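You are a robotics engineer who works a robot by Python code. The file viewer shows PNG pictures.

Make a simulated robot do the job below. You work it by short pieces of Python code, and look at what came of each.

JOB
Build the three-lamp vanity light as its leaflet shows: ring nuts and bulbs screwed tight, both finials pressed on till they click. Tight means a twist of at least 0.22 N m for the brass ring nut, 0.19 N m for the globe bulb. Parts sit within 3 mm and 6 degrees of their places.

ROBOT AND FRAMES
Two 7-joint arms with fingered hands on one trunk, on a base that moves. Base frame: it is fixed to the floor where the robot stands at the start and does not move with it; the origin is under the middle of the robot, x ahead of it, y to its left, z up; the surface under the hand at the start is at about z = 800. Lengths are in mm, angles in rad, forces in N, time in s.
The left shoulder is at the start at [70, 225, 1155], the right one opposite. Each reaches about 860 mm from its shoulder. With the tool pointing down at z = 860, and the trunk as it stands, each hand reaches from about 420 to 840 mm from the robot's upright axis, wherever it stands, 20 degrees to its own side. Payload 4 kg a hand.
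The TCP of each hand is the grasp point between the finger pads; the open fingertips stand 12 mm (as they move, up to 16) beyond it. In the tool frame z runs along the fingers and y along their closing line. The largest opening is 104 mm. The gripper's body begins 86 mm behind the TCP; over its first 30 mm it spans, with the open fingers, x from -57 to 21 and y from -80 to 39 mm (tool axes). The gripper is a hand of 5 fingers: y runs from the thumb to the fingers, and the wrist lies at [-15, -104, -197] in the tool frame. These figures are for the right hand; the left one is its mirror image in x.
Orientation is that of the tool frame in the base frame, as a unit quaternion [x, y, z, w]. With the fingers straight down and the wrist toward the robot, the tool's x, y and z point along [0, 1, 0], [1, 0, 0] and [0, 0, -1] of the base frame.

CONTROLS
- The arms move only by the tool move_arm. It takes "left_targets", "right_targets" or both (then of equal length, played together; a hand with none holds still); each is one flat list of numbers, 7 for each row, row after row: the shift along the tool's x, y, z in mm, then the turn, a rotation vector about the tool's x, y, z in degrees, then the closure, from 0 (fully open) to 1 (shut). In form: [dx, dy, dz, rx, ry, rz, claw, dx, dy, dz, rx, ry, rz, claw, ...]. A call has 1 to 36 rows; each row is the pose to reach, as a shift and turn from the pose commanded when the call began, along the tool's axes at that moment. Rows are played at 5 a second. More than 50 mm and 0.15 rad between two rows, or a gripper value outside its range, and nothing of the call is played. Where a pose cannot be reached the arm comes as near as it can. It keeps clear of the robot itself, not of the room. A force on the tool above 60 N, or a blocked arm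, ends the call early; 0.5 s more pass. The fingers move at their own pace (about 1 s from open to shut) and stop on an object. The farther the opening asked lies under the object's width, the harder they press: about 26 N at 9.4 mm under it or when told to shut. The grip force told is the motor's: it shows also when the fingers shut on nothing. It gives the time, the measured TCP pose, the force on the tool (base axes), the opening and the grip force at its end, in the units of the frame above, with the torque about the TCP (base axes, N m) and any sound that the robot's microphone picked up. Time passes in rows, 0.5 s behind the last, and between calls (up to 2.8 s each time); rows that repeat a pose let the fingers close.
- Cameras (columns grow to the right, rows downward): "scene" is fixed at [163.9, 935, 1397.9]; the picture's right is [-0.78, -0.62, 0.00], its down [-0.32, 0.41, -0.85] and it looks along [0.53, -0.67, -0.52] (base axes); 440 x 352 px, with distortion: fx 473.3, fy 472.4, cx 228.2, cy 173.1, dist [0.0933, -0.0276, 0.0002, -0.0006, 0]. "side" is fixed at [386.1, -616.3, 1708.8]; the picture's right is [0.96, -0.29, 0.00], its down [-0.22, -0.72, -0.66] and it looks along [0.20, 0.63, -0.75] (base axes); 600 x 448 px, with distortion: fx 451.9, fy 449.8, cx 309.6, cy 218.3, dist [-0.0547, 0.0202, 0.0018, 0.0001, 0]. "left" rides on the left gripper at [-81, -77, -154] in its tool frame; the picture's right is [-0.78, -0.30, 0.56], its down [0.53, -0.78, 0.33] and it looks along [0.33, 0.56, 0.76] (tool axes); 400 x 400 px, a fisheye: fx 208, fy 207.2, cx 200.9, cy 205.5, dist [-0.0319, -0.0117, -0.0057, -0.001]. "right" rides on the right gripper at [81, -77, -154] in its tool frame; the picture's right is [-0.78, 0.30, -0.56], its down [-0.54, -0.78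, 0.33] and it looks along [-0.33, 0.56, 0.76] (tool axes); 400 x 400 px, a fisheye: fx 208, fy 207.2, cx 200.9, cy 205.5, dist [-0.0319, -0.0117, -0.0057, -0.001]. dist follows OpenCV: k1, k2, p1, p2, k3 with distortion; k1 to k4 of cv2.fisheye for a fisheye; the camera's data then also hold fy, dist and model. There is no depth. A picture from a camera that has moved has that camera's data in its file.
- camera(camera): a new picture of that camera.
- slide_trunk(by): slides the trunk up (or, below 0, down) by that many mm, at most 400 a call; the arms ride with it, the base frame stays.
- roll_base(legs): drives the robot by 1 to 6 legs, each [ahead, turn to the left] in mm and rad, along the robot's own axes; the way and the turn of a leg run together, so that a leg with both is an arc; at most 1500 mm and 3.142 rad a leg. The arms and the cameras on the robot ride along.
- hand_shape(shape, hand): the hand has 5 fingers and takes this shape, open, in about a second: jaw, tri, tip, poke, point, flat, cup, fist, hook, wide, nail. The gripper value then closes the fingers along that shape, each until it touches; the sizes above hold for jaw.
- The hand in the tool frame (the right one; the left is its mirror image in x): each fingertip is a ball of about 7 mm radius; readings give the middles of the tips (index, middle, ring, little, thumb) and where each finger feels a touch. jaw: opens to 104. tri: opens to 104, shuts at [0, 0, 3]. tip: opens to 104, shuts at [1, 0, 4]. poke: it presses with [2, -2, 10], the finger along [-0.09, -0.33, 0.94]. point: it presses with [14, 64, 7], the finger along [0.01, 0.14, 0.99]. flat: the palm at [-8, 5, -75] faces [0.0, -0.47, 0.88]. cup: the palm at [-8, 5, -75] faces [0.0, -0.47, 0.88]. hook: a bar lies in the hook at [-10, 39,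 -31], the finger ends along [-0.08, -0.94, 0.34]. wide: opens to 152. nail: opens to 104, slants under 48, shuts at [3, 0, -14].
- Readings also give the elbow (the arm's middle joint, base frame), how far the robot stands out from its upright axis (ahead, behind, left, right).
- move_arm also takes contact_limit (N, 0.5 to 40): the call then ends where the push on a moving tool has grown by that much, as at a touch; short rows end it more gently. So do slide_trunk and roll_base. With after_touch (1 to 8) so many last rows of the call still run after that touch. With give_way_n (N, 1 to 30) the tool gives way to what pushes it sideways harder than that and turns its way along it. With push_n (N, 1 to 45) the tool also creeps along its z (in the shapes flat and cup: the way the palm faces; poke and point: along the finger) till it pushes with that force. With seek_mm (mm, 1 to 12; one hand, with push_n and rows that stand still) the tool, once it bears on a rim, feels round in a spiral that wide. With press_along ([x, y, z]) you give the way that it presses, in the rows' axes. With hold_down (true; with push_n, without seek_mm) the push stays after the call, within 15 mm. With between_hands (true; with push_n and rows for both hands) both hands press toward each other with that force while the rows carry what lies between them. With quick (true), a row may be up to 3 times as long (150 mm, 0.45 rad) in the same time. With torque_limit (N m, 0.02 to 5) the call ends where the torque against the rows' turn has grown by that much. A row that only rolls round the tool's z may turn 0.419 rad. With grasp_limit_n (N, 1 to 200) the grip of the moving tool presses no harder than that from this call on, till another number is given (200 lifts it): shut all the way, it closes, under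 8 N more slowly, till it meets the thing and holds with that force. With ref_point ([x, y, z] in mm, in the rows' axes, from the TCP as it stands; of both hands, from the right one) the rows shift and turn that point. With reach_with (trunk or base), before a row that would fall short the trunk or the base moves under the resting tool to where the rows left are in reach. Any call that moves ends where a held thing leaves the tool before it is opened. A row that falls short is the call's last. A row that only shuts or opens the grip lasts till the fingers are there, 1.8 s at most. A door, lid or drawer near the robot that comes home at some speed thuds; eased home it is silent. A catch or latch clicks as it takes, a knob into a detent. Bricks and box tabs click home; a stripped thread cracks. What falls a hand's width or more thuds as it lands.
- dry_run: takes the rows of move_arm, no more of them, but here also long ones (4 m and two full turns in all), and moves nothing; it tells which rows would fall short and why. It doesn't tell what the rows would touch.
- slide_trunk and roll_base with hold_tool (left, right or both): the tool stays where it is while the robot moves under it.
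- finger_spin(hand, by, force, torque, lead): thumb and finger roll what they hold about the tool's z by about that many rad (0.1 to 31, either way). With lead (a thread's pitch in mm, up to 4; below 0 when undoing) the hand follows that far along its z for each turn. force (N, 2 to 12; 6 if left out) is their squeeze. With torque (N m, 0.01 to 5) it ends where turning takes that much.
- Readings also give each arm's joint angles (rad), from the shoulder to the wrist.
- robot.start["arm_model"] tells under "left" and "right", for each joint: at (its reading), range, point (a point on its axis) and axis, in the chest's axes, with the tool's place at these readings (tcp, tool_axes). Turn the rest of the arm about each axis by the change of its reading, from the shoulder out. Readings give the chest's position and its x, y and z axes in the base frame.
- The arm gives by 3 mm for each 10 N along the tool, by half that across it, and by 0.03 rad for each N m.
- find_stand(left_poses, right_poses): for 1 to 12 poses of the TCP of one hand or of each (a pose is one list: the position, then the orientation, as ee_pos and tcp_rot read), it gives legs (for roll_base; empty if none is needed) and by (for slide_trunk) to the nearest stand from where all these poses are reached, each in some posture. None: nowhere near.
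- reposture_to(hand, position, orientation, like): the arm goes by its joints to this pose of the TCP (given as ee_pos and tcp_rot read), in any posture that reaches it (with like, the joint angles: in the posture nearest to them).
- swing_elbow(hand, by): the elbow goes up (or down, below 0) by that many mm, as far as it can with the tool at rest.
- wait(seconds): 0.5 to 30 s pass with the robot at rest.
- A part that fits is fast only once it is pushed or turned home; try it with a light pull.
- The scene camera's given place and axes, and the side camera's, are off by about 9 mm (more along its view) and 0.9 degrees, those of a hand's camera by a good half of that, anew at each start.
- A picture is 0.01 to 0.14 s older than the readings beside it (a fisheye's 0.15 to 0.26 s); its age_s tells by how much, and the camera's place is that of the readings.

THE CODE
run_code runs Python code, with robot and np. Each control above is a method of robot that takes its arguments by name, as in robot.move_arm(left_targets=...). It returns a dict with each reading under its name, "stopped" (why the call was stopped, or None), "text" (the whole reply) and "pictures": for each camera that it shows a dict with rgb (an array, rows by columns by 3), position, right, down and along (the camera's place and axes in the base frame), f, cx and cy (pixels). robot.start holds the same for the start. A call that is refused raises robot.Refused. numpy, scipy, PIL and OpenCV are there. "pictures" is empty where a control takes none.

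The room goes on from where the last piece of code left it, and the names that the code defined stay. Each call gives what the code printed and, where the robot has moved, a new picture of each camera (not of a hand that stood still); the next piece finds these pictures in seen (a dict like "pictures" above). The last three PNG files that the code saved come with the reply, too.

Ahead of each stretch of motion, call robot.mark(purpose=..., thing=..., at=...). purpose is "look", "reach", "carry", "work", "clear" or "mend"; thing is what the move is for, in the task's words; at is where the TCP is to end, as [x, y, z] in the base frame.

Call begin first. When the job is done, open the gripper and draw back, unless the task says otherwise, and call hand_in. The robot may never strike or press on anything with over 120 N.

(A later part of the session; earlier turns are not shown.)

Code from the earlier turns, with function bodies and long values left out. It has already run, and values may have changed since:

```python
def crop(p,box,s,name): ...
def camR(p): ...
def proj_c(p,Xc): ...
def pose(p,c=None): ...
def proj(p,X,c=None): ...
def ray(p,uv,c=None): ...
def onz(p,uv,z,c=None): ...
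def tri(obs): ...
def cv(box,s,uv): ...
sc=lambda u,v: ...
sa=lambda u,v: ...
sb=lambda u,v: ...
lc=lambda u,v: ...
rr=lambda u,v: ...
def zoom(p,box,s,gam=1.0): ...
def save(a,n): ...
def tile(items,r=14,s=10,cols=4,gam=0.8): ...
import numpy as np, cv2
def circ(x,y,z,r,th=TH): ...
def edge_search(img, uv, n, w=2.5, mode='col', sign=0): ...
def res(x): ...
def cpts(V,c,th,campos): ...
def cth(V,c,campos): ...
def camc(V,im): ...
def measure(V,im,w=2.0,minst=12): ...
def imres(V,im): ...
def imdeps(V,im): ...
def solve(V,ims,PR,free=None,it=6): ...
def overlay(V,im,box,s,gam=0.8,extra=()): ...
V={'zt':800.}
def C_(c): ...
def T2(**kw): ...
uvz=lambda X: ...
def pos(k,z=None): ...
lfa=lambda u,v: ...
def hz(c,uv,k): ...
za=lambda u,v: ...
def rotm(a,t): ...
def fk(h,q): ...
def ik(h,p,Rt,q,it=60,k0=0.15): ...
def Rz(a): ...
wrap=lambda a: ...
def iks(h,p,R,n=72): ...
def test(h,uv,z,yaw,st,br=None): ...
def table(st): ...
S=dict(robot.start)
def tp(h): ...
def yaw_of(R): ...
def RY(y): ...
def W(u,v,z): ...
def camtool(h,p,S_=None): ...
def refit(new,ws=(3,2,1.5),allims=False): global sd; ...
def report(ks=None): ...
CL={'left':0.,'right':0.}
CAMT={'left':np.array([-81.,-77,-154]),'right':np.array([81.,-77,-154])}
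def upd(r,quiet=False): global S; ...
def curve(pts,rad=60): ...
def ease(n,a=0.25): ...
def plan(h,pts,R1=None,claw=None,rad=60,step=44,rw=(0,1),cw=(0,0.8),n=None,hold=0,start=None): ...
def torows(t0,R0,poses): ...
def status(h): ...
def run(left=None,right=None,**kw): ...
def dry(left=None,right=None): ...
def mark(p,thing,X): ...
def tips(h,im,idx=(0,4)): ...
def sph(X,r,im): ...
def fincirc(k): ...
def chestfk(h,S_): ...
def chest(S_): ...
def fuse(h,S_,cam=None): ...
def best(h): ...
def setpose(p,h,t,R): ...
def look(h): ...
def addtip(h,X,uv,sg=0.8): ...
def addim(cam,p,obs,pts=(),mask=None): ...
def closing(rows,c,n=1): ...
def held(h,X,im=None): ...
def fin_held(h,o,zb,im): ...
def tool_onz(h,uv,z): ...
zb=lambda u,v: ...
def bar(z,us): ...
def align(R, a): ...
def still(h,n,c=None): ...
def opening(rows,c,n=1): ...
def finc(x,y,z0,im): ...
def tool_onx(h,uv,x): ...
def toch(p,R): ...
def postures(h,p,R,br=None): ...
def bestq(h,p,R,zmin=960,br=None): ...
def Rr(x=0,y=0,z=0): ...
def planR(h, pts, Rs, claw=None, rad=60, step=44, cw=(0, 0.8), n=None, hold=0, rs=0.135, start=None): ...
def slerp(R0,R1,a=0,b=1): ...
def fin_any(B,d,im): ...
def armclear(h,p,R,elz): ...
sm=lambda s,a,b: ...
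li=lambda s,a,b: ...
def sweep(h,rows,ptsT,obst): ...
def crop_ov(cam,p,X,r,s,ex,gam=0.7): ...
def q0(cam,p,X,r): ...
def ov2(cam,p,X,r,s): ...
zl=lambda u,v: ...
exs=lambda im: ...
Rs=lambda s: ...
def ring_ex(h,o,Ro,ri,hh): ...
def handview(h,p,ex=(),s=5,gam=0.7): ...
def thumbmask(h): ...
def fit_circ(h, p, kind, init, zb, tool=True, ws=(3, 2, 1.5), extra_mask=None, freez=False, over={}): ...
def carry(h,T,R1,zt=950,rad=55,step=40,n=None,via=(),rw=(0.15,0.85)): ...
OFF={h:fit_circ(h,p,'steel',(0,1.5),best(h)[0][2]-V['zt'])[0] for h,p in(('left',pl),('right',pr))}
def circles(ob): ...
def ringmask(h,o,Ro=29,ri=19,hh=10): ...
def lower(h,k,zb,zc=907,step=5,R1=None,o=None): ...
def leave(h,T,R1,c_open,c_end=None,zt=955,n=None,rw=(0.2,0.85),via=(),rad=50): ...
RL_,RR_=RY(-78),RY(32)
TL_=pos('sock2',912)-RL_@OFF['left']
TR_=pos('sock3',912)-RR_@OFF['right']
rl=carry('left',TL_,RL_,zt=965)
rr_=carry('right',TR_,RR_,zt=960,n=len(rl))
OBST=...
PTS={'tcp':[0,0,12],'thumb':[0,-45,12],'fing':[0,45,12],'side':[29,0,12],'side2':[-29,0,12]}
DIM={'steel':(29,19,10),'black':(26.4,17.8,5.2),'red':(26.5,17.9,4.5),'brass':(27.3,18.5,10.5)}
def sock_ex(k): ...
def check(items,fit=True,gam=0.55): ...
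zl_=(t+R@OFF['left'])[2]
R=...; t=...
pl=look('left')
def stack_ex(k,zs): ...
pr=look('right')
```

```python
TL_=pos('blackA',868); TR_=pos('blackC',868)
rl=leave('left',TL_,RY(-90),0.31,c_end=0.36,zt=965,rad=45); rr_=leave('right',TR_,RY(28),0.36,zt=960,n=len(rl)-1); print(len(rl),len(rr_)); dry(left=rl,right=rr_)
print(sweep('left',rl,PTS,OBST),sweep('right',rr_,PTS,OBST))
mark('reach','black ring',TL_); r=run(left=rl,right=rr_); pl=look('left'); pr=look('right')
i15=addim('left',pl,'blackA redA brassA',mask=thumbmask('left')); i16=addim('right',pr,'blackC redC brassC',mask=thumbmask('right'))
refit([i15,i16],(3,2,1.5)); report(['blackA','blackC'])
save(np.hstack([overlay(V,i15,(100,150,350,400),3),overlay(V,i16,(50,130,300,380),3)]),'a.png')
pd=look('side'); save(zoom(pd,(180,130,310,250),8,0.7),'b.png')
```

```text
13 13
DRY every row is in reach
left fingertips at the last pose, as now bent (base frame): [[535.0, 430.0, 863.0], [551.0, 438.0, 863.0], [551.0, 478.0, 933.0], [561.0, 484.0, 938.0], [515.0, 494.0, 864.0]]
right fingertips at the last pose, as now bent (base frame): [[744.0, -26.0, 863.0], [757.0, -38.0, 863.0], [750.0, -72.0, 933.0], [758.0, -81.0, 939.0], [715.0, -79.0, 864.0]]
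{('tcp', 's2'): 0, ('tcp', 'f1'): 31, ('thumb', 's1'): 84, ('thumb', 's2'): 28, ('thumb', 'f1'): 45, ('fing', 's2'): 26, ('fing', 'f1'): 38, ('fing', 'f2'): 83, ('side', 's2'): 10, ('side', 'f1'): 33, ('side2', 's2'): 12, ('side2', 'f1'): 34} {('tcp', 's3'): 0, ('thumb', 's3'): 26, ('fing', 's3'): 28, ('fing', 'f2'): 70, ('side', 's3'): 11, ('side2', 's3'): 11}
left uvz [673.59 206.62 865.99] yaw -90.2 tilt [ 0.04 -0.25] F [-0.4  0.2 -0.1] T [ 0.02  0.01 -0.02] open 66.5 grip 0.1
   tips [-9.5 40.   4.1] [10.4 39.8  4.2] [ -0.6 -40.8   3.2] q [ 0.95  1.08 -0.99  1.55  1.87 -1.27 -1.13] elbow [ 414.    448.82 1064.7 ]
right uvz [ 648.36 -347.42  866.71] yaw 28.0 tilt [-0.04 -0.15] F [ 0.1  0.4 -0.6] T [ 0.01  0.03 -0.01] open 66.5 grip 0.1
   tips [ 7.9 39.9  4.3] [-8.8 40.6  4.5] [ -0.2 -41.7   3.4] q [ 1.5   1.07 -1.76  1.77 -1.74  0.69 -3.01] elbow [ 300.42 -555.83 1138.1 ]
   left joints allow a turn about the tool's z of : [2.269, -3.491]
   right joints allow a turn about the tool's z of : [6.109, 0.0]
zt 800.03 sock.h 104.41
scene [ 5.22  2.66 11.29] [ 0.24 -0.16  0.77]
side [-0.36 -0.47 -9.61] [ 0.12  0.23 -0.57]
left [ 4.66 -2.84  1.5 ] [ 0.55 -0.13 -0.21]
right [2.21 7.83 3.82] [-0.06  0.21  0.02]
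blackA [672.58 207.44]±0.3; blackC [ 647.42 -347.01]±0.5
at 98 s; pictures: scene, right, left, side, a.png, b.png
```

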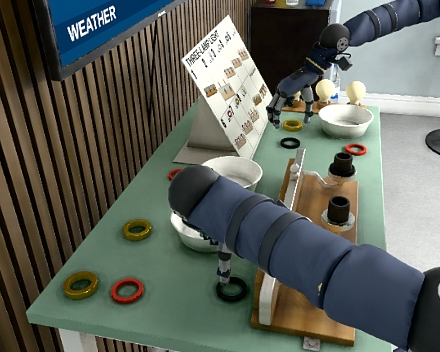

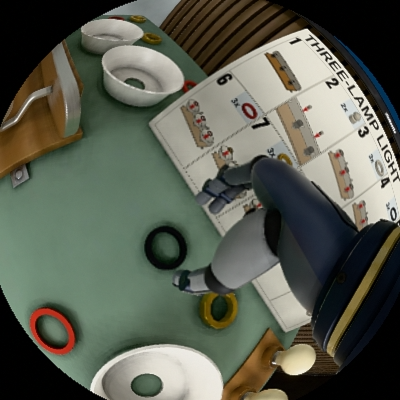

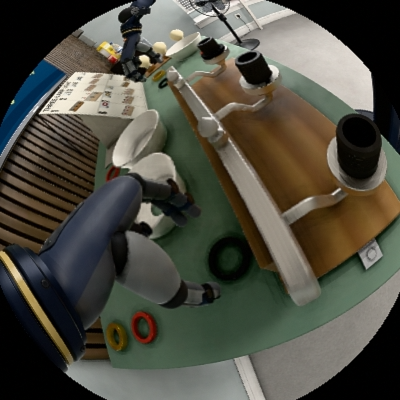

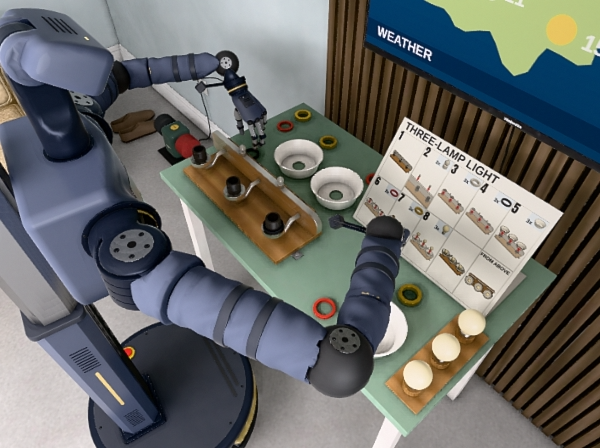

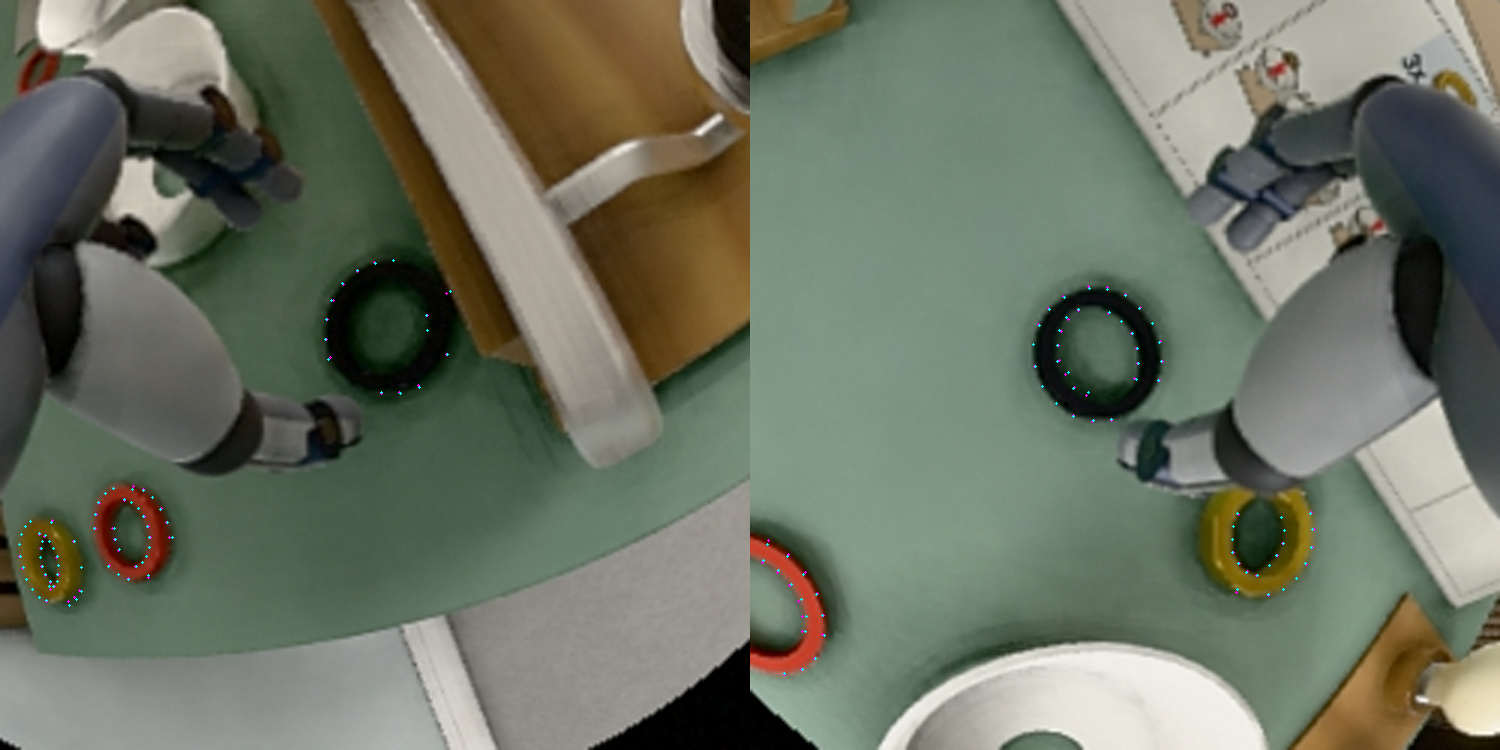

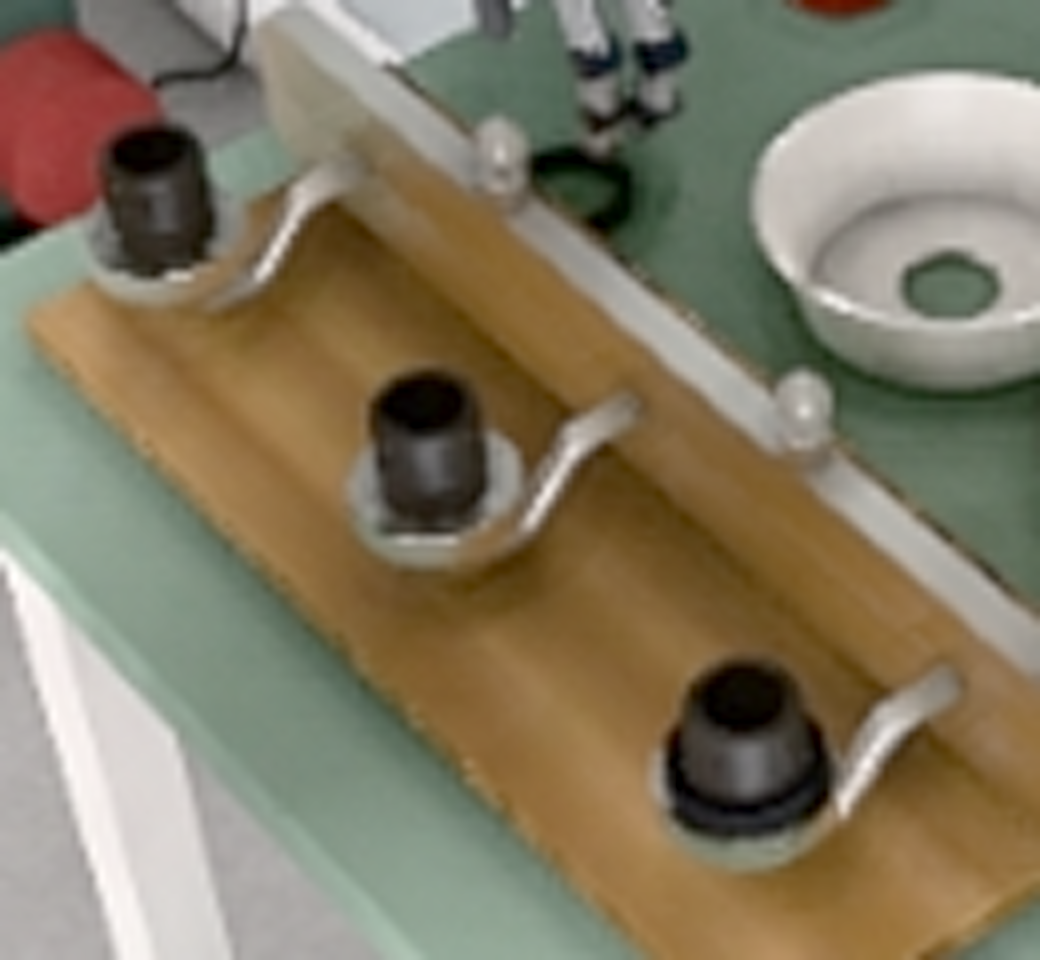

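```python
def pick(spec,thing,limit=10,z=810.8,c=0.38):
    rows={}
    for h,(k,yaw) in spec.items():
        T=pos(k,z)-RY(yaw)@[0,0.7,0]; rows[h]=closing(plan(h,[T+[0,0,25],T],RY(yaw),claw=c,n=6,hold=1),1.0,2)
    mark('reach',thing,T); r=run(**rows,grasp_limit_n=limit); ps_={}
    for h,(k,yaw) in spec.items():
        ps_[h]=look(h); OFF[h],_,_,q=fit_circ(h,ps_[h],k[:-1],(0,1),best(h)[0][2]-V['zt']); print(h,'offset',OFF[h],q)
    return ps_
pp=pick({'left':('blackA',-90),'right':('blackC',20)},'black ring')
save(np.hstack([handview(h,pp[h],ring_ex(h,OFF[h],*DIM['black'])) for h in pp]),'b.png')
ok=all(38<S[h+'_opening']<50 for h in pp)
if ok:
    RL_,RR_=RY(-68),RY(35); TL_=pos('sock1',912)-RL_@OFF['left']; TR_=pos('sock2',912)-RR_@OFF['right']
    rr_=carry('right',TR_,RR_,zt=965,rad=60); rl=carry('left',TL_,RL_,zt=955,n=len(rr_),rad=45,rw=(0.35,0.85)); print(len(rl),len(rr_)); dry(left=rl,right=rr_)
    print(sweep('left',rl,PTS,OBST),sweep('right',rr_,PTS,OBST))
    mark('carry','black ring',TR_); r=run(left=rl,right=rr_); pl=look('left'); pr=look('right')
    check([('left',pl,'black','sock1'),('right',pr,'black','sock2')])
```

```text
left uvz [672.14 208.02 813.19] yaw -89.7 tilt [-0.03  0.21] F [ 0.4 -0.2  2.3] T [-0.02  0.   -0.05] open 42.3 grip 10.2
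   tips [-9.5 28.3  3.6] [ 9.  27.6  4.2] [ -0.8 -31.    3.7] q [ 0.86  1.05 -1.    1.5   1.84 -1.19 -1.2 ] elbow [ 407.15  444.76 1044.5 ]
right uvz [ 646.46 -346.92  812.59] yaw 19.8 tilt [0.15 0.07] F [0.7 0.9 1.4] T [-0.03  0.04 -0.04] open 43.4 grip 10.3
   tips [ 8.7 29.5  3. ] [-9.5 28.3  4.4] [ -0.2 -31.4   2.3] q [ 1.38  1.04 -1.77  1.76 -2.03  0.62 -2.68] elbow [ 304.07 -550.12 1118.2 ]
   left_mean force : [0.16, -0.02, 1.22]
   left_touch : [[-7.4, 23.5, 5.4], [8.2, 24.2, 4.9], None, None, [-1.3, -26.6, 3.1]]
   right_mean force : [0.27, 0.14, 1.28]
   right_touch : [[7.9, 24.5, 3.6], [-7.3, 23.5, 4.2], None, None, [0.9, -26.2, 3.4]]
   left joints allow a turn about the tool's z of : [2.094, -3.665]
   right joints allow a turn about the tool's z of : [5.934, 0.0]
left offset [-0.13 -0.53 13.35] (6, 0.48)
right offset [-0.5   1.22 12.62] (22, 0.36)
20 20
DRY every row is in reach
left fingertips at the last pose, as now bent (base frame): [[392.0, 384.0, 919.0], [404.0, 397.0, 919.0], [390.0, 433.0, 984.0], [397.0, 441.0, 990.0], [356.0, 432.0, 920.0]]
right fingertips at the last pose, as now bent (base frame): [[453.0, 280.0, 919.0], [468.0, 270.0, 919.0], [463.0, 232.0, 984.0], [472.0, 225.0, 990.0], [430.0, 224.0, 920.0]]
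{('tcp', 's1'): 9, ('tcp', 'f1'): 72, ('thumb', 's1'): 28, ('fing', 's1'): 29, ('fing', 'f1'): 34, ('side', 's1'): 14, ('side', 'f1'): 81, ('side2', 's1'): 14, ('side2', 'f1'): 66} {('tcp', 's2'): 9, ('tcp', 's3'): 62, ('tcp', 'f2'): 59, ('thumb', 's2'): 30, ('thumb', 's3'): 49, ('fing', 's2'): 27, ('fing', 'f1'): 73, ('fing', 'f2'): 33, ('side', 's2'): 14, ('side', 's3'): 58, ('side', 'f2'): 65, ('side2', 's2'): 14, ('side2', 's3'): 66, ('side2', 'f2'): 54}
left uvz [512.47 221.17 924.46] yaw -68.4 tilt [ 0.24 -0.29] F [-1.4  0.5 -0.5] T [ 0.02 -0.01 -0.05] open 42.2 grip 9.5
   tips [-9.5 28.3  3.6] [ 9.  27.6  4.2] [  0.7 -31.    3. ] q [ 0.88  1.73 -1.06  2.32  1.88 -0.79 -0.61] elbow [ 255.03  518.58 1181.9 ]
right uvz [508.41  47.09 922.85] yaw 35.1 tilt [-0.11  0.07] F [-0.9  0.5 -0.9] T [ 0.   -0.02 -0.04] open 42.8 grip 9.8
   tips [ 8.7 29.5  3. ] [-9.5 28.3  4.4] [  0.7 -30.5   2.8] q [ 1.6   0.14 -1.71  2.1  -2.25  1.24 -1.79] elbow [ 487.42 -328.51 1158.9 ]
   left_touch : [[-7.7, 23.5, 4.0], [9.1, 23.0, 3.8], None, None, [0.5, -26.9, 5.9]]
   right_touch : [[8.5, 24.2, 4.0], [-7.1, 23.8, 4.1], None, None, [2.3, -25.2, 4.8]]
   left joints allow a turn about the tool's z of : [3.142, -0.524]
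   right joints allow a turn about the tool's z of : [1.92, -0.698]
left was [-0.13 -0.53 13.35] fit [ 1.76 -0.34 13.35] (18, 0.43) ring [511.95 221.36 911.05] sock [511.84 219.6 ]
right was [-0.5   1.22 12.62] fit [-0.54  0.82 12.62] (21, 0.4) ring [509.52  47.23 910.1 ] sock [511.05  48.99]
at 106 s; pictures: scene, right, left, side, b.png, a.png
```

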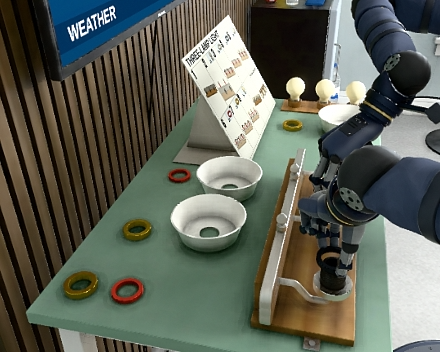

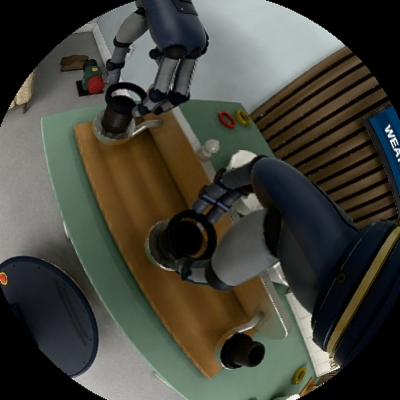

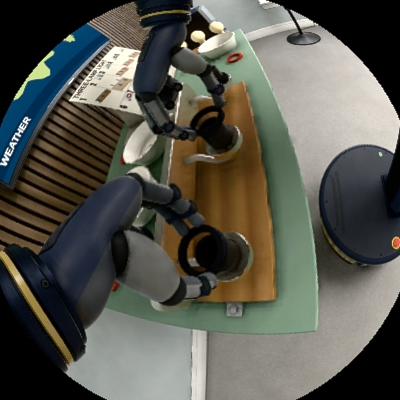

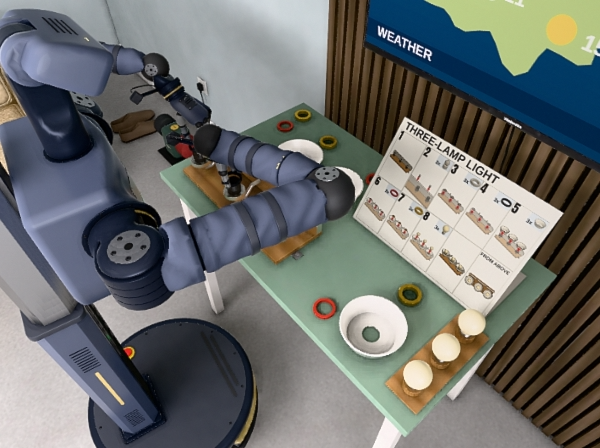

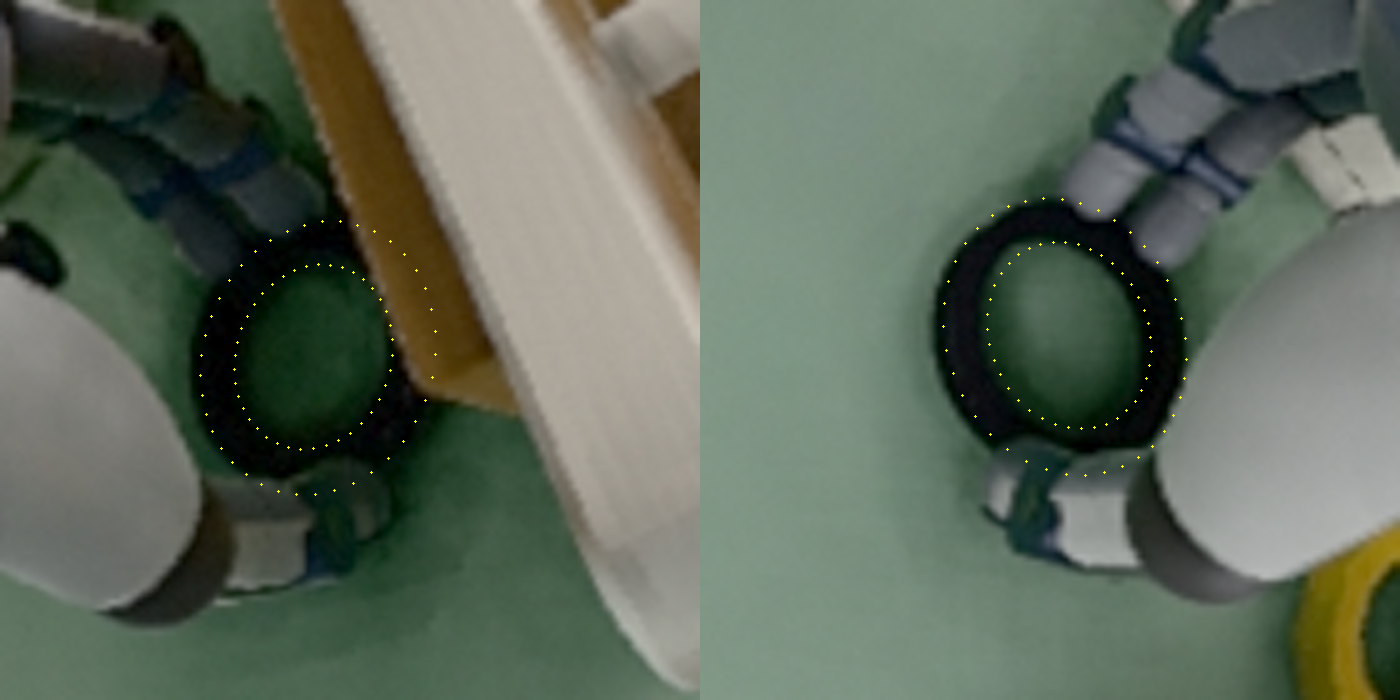

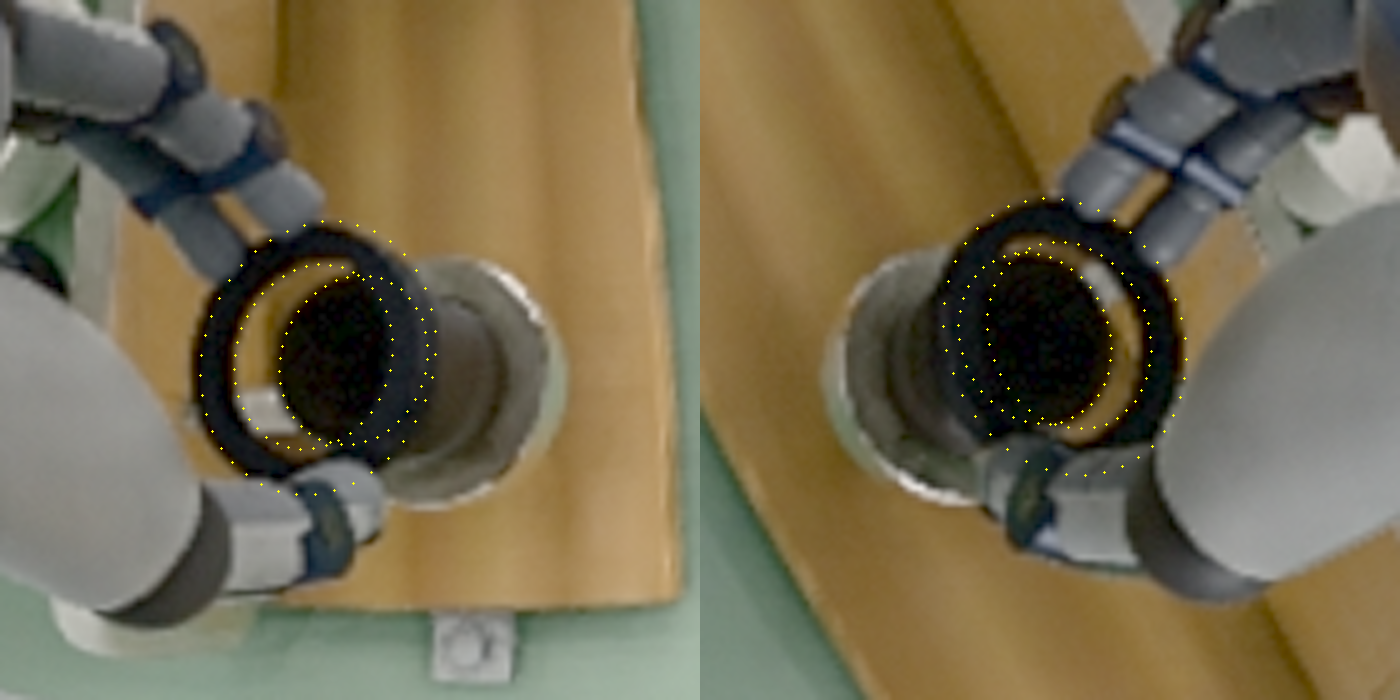

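```python
OFF['left']=np.array([1.3,-0.2,13.0]); OFF['right']=np.array([-0.5,0.9,12.6])
mark('carry','black ring',pos('sock2',883)); r=run(left=lower('left','sock1',868),right=lower('right','sock2',868),contact_limit=4)
pl=look('left'); pr=look('right')
for h in CAMT: t,R=best(h); print(h,uvz(t+R@OFF[h]))
save(np.hstack([crop_ov('left',pl,pos('sock2',872),32,10,None,0.5),crop_ov('right',pr,pos('sock1',872),32,10,None,0.5)]),'a.png')
```

```text
STOPPED: stopped in row 5 (left hand): the force on the tool changed by as much as was asked; the commanded pose now lies on the row's line, as far along as the tool got
left uvz [511.6  216.8  913.16] yaw -68.4 tilt [0.24 0.13] F [ 3.2 -2.9  4. ] T [ 0.1   0.09 -0.01] open 35.0 grip 6.0
   tips [-9.4 23.9  3.3] [ 8.8 23.7  3.7] [ -0.1 -19.7   2. ] q [ 0.85  1.71 -1.07  2.33  1.83 -0.77 -0.58] elbow [ 261.66  520.44 1180.3 ]
right uvz [511.42  48.78 911.76] yaw 35.1 tilt [-0.08  0.02] F [ 0.3  0.  -0.4] T [-0.01 -0.02 -0.02] open 41.9 grip 10.4
   tips [ 8.7 29.5  3. ] [-9.5 28.3  4.4] [  0.3 -30.1   2.8] q [ 1.58  0.14 -1.73  2.08 -2.27  1.23 -1.79] elbow [ 487.71 -324.92 1156.4 ]
   left_touch : [[-7.4, 19.6, 4.9], [5.9, 18.9, 5.0], None, None, [-0.2, -20.9, 9.0]]
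   right_touch : [[7.6, 23.6, 4.0], [-6.5, 22.1, 4.0], None, None, [1.1, -26.5, 6.7]]
   left joints allow a turn about the tool's z of : [3.316, -0.524]
   right joints allow a turn about the tool's z of : [1.745, -0.698]
   stopped in row 5 (left hand) : the force on the tool changed by as much as was asked; the commanded pose now lies on the row's line, as far along as the tool got
left [512.65 217.33 900.35]
right [512.78  48.94 899.16]
at 107 s; pictures: scene, right, left, side, a.png
```

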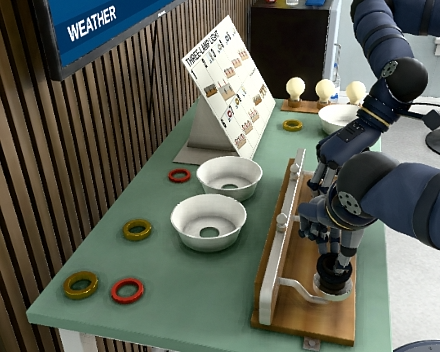

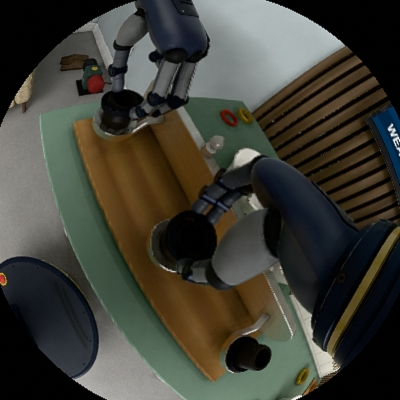

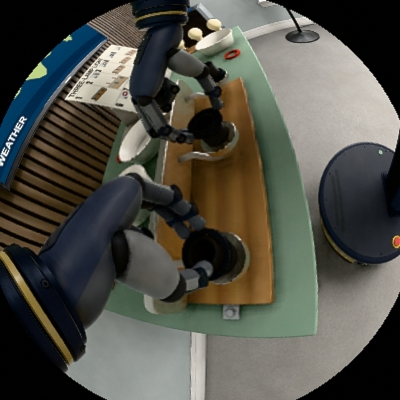

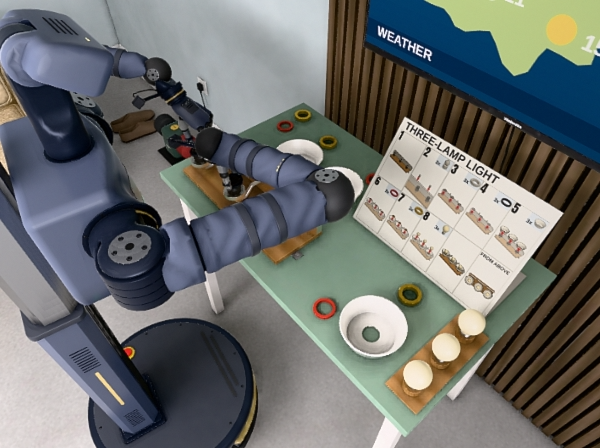

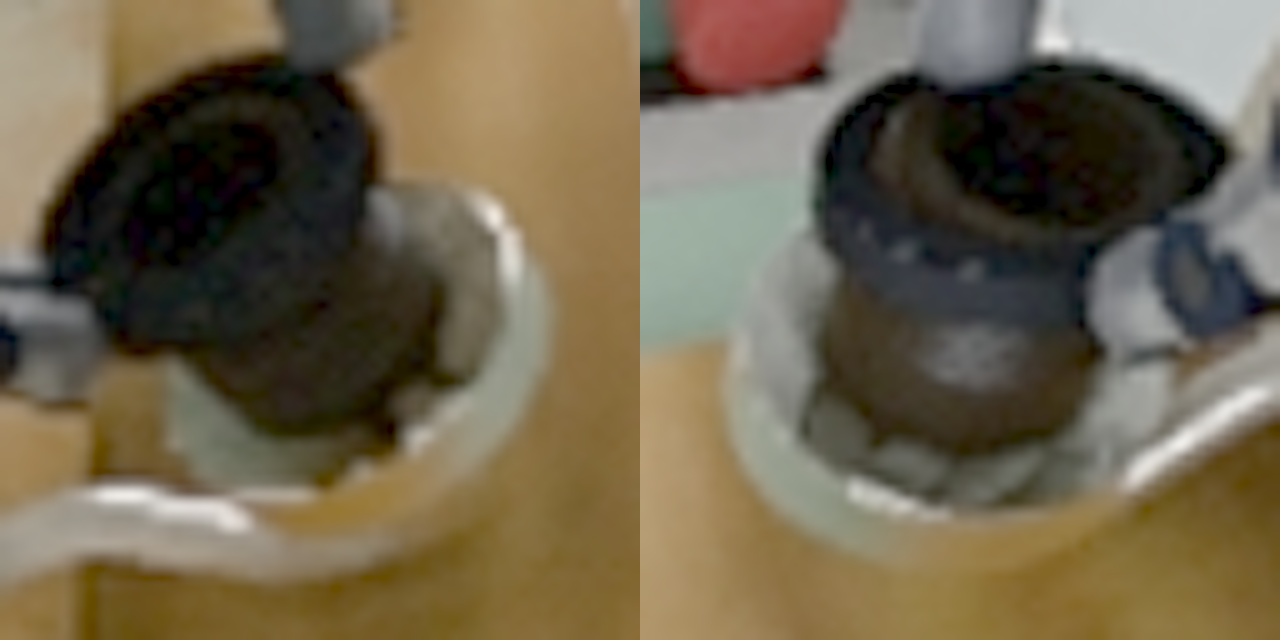

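```python
a0=handview('left',pl,gam=0.5)
mark('carry','black ring',pos('sock2',883))
rr_=lower('right','sock2',868); t,R=best('left')
rl=torows(t,R,[(t+[0,0,1.5]+(pos('sock1',0)-np.r_[t[:2],0]),R,0.36)]*len(rr_))
r=run(left=rl,right=rr_,contact_limit=8); CL['left']=0.36
pl=look('left'); pr=look('right')
t,R=best('right'); print(uvz(t+R@OFF['right']))
save(np.hstack([a0,handview('left',pl,gam=0.5)]),'b.png')
save(np.hstack([crop_ov('left',pl,pos('sock2',872),32,10,None,0.5),crop_ov('right',pr,pos('sock1',872),32,10,None,0.5)]),'a.png')
```

```text
STOPPED: stopped in row 8 (right hand): the force on the tool changed by as much as was asked; the commanded pose now lies on the row's line, as far along as the tool got
left uvz [511.15 220.95 913.43] yaw -68.4 tilt [0.08 0.14] F [ 0.  -0.1 -0.1] T [ 0.01  0.01 -0.04] open 66.1 grip 0.1
   tips [-8.5 41.   4.2] [ 8.7 41.   3.7] [  0.6 -40.9   3.2] q [ 0.85  1.72 -1.08  2.32  1.85 -0.77 -0.61] elbow [ 255.98  517.28 1182.1 ]
right uvz [512.33  49.99 889.1 ] yaw 35.1 tilt [ 0.56 -0.27] F [1.6 1.7 1.8] T [ 0.    0.   -0.02] open 40.1 grip 10.8
   tips [ 8.8 28.3  4.1] [-8.6 27.2  2.8] [  0.5 -25.    1.9] q [ 1.54  0.12 -1.77  2.07 -2.35  1.23 -1.77] elbow [ 486.99 -322.62 1141.4 ]
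   right_touch : [[8.2, 22.7, 5.0], [-6.8, 23.2, 4.2], None, None, [0.0, -19.6, 2.9]]
   left joints allow a turn about the tool's z of : [3.316, -0.524]
   right joints allow a turn about the tool's z of : [1.745, -0.698]
   stopped in row 8 (right hand) : the force on the tool changed by as much as was asked; the commanded pose now lies on the row's line, as far along as the tool got
[513.04  50.54 876.56]
at 109 s; pictures: scene, right, left, side, b.png, a.png
```

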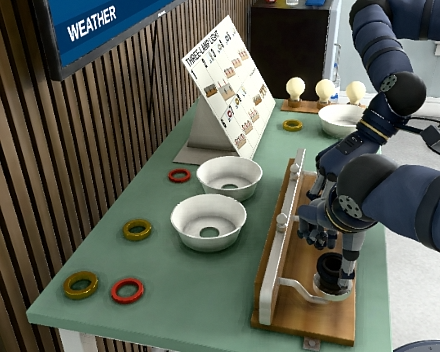

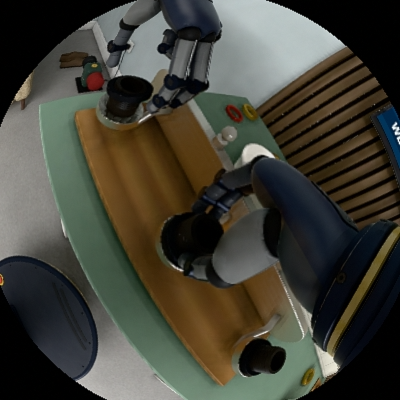

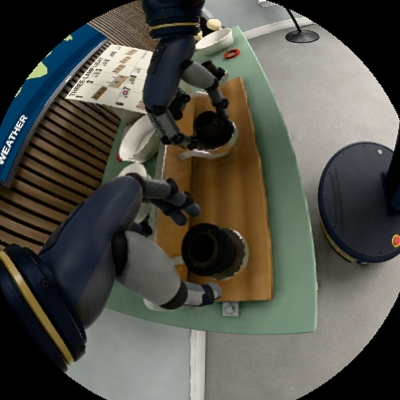

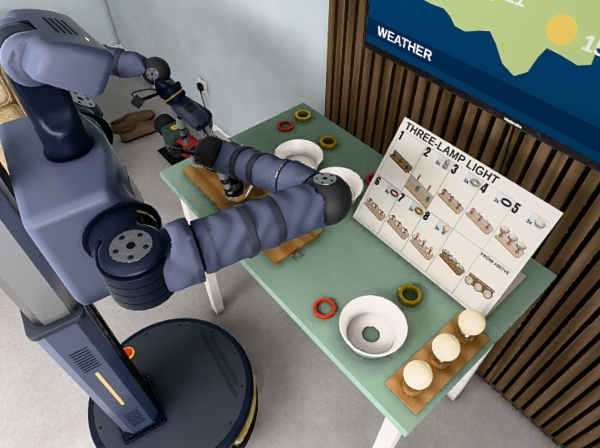

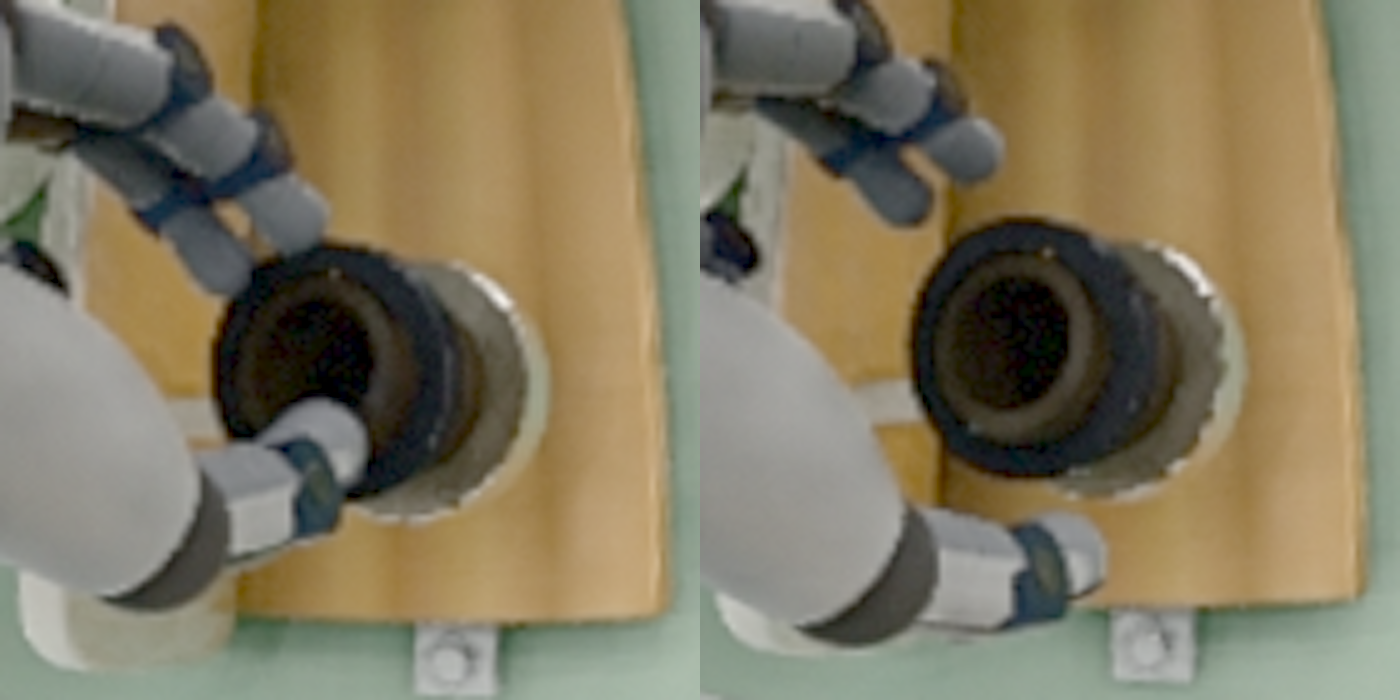

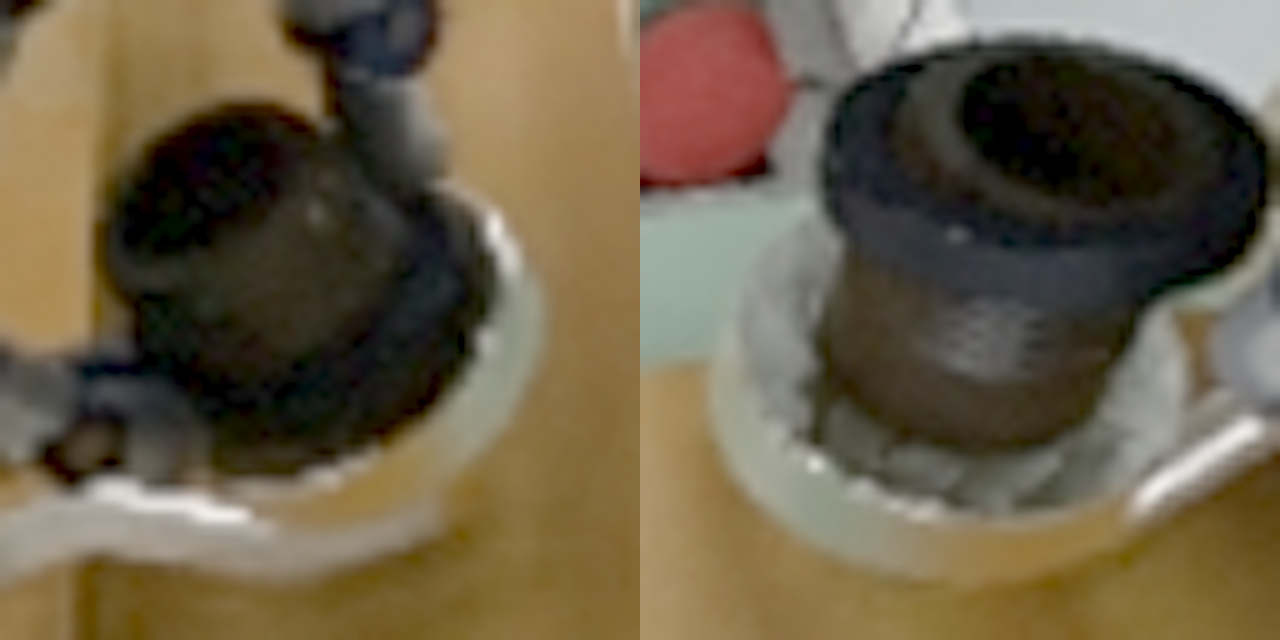

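```python
mark('mend','black ring',pos('sock1',919))
t,R=best('left'); Tl=pos('sock1',919.5)-R@[0,0.7,0]; rl=torows(t,R,[(t+(Tl-t)*f,R,c) for f,c in((0.6,0.36),(1,0.4),(1,0.55),(1,0.645),(1,0.645))])
t,R=best('right'); R1=align(R,[0,0,1]); Tr=pos('sock2',897)-R@[0,0.7,0]; rr_=torows(t,R,[(t,R,0.45)]+[(t+(Tr-t)*f,R1,c) for f,c in((0.6,0.45),(1,0.45),(1,0.55),(1,0.645))])
r=run(left=rl,right=rr_); pl=look('left'); pr=look('right')
save(np.hstack([handview('left',pl,gam=0.5),handview('right',pr,gam=0.5)]),'b.png')
save(np.hstack([crop_ov('left',pl,pos('sock2',872),32,10,None,0.5),crop_ov('right',pr,pos('sock1',872),32,10,None,0.5)]),'a.png')
```

```text
left uvz [512.48 220.7  918.81] yaw -68.4 tilt [0.12 0.15] F [0.  0.  0.5] T [-0.04 -0.01 -0.01] open 37.1 grip 0.0
   tips [-9.4 25.2  4.5] [ 8.8 24.8  5.4] [ -0.4 -27.1   2.5] q [ 0.86  1.72 -1.06  2.32  1.86 -0.79 -0.6 ] elbow [ 255.98  517.28 1182.1 ]
right uvz [509.3   48.03 896.81] yaw 35.0 tilt [-0.03  0.05] F [2.6 2.4 0.3] T [ 0.01 -0.02 -0.05] open 37.1 grip 0.1
   tips [ 9.  26.3  4.7] [-9.3 27.7  3.9] [ -0.5 -23.7   3.1] q [ 1.55  0.14 -1.76  2.09 -2.32  1.23 -1.77] elbow [ 485.24 -327.76 1147.8 ]
   left_mean force : [0.08, 0.19, -0.09]
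   right_mean force : [0.66, 0.79, 0.09]
   right_touch : [[6.7, 20.3, 4.2], [-4.7, 27.5, 12.2], None, None, None]
   left joints allow a turn about the tool's z of : [3.142, -0.524]
   right joints allow a turn about the tool's z of : [1.92, -0.698]
at 112 s; pictures: scene, right, left, side, b.png, a.png
```

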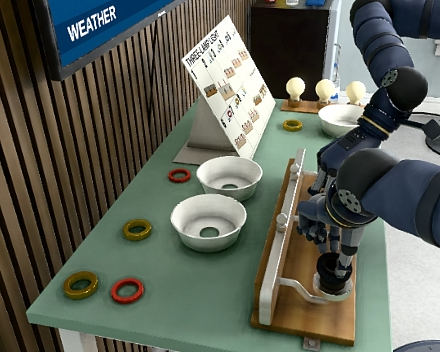

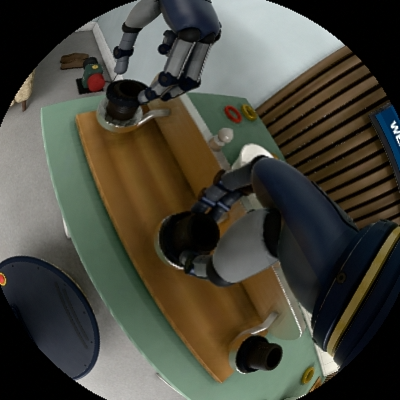

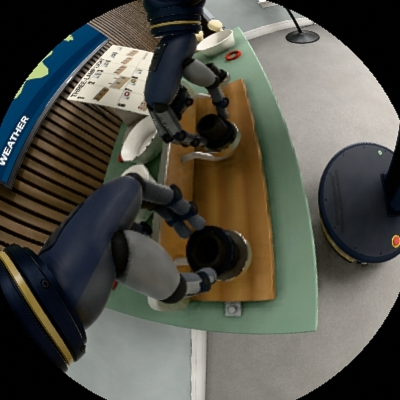

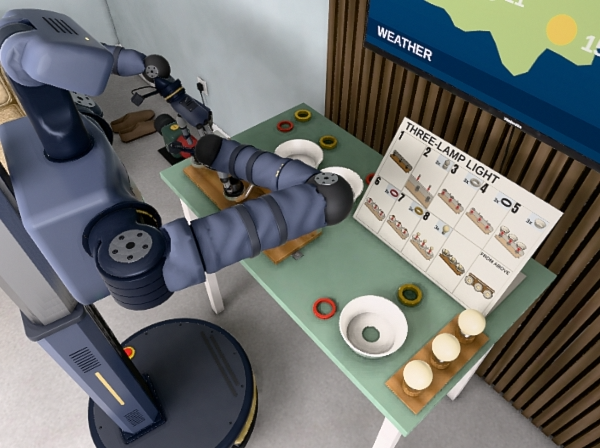

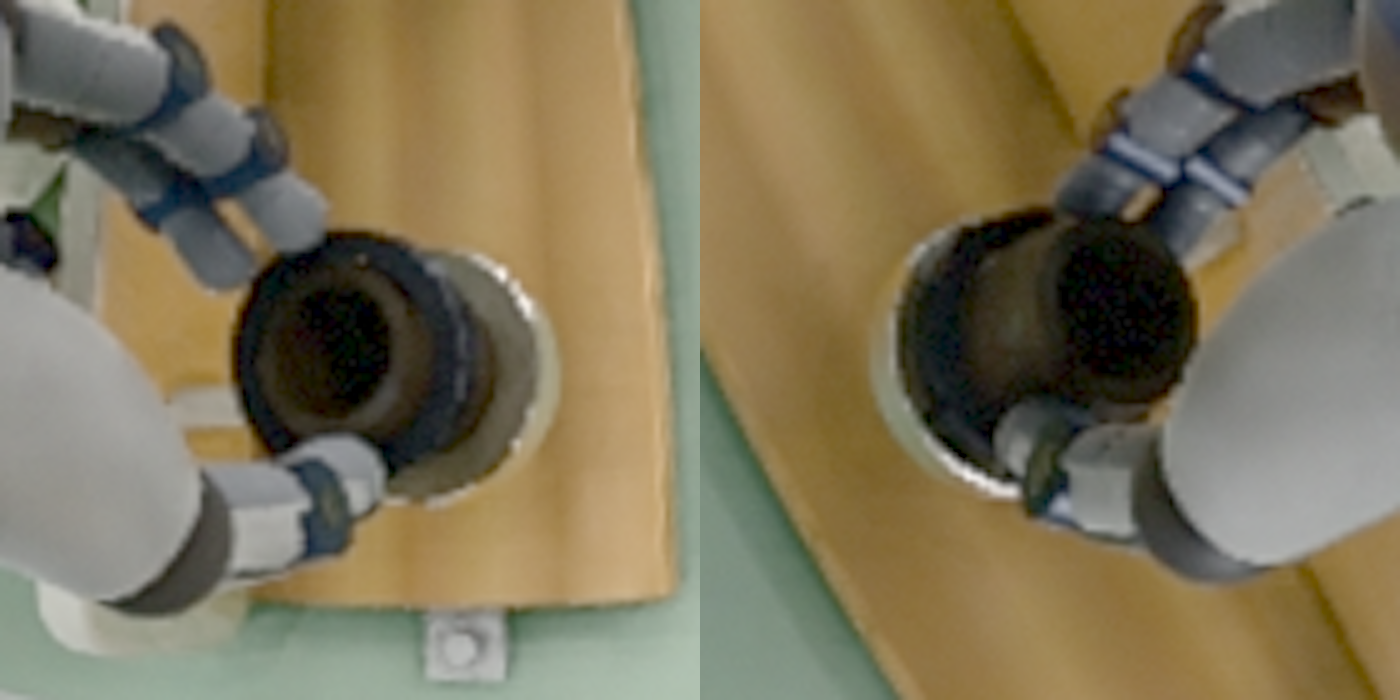

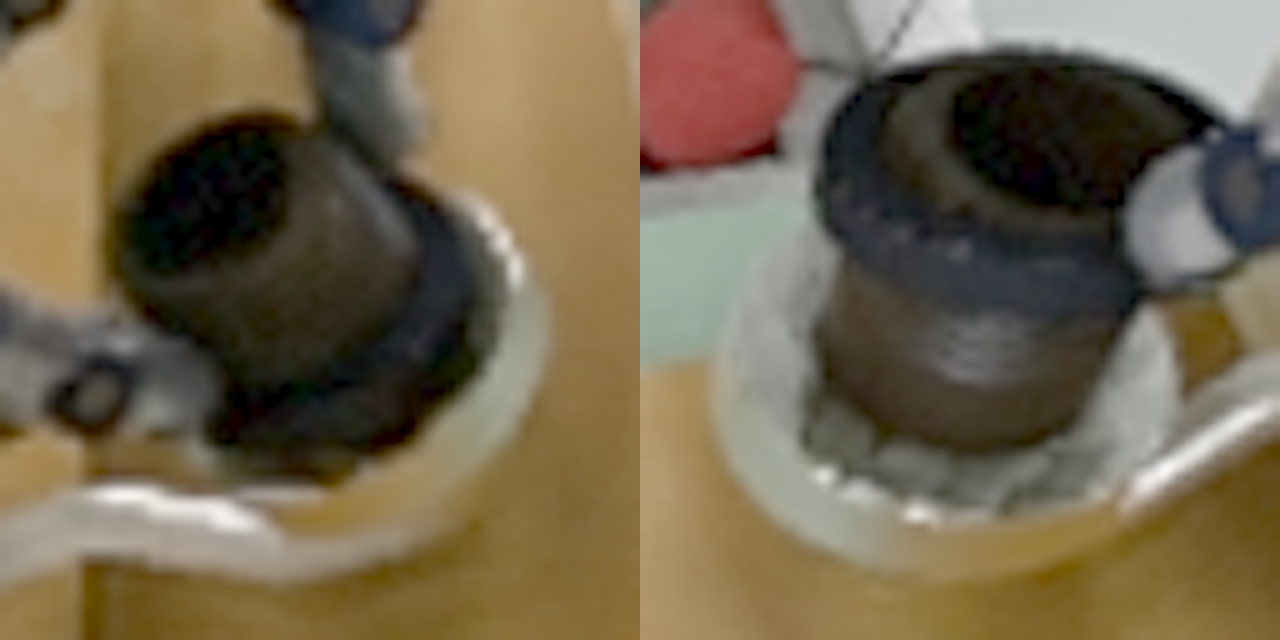

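```python
mark('mend','black ring',pos('sock1',888))
t,R=best('left'); rl=torows(t,R,[(pos('sock1',z)-R@[0,0.7,0],R,0.64) for z in np.linspace(916,887,9)])
t,R=best('right'); rr_=torows(t,R,[(pos('sock2',z)-R@[0,1.0,0],R,0.64) for z in np.linspace(897,887,9)])
r=run(left=rl,right=rr_,contact_limit=9); pl=look('left'); pr=look('right')
save(np.hstack([crop_ov('left',pl,pos('sock2',872),32,10,None,0.5),crop_ov('right',pr,pos('sock1',872),32,10,None,0.5)]),'a.png')
```

```text
left uvz [511.06 220.02 888.27] yaw -68.3 tilt [0.15 0.13] F [ 0.2 -1.7  3.1] T [-0.03 -0.04 -0.01] open 38.4 grip 0.1
   tips [-9.4 25.2  4.5] [ 8.7 25.4  4.5] [ -0.4 -27.1   2.5] q [ 0.81  1.7  -1.12  2.3   1.79 -0.71 -0.61] elbow [ 264.53  517.3  1177.9 ]
right uvz [511.06  47.8  889.38] yaw 34.9 tilt [0.27 0.33] F [2.8 2.9 3.6] T [ 0.1  -0.03 -0.03] open 38.5 grip 0.2
   tips [ 9.  26.3  4.7] [-7.3 26.2  3.2] [ -0.7 -26.6   3. ] q [ 1.54  0.14 -1.77  2.08 -2.35  1.22 -1.76] elbow [ 487.78 -326.48 1139.2 ]
   left_touch : [[-8.2, 23.3, 10.3], [6.4, 23.5, 10.9], None, None, [0.8, -26.2, 9.9]]
   right_touch : [[9.5, 23.7, 10.2], [-3.9, 23.4, 11.2], None, None, [0.0, -24.7, 9.9]]
   left joints allow a turn about the tool's z of : [3.316, -0.524]
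   right joints allow a turn about the tool's z of : [1.92, -0.698]
at 114 s; pictures: scene, right, left, side, a.png
```

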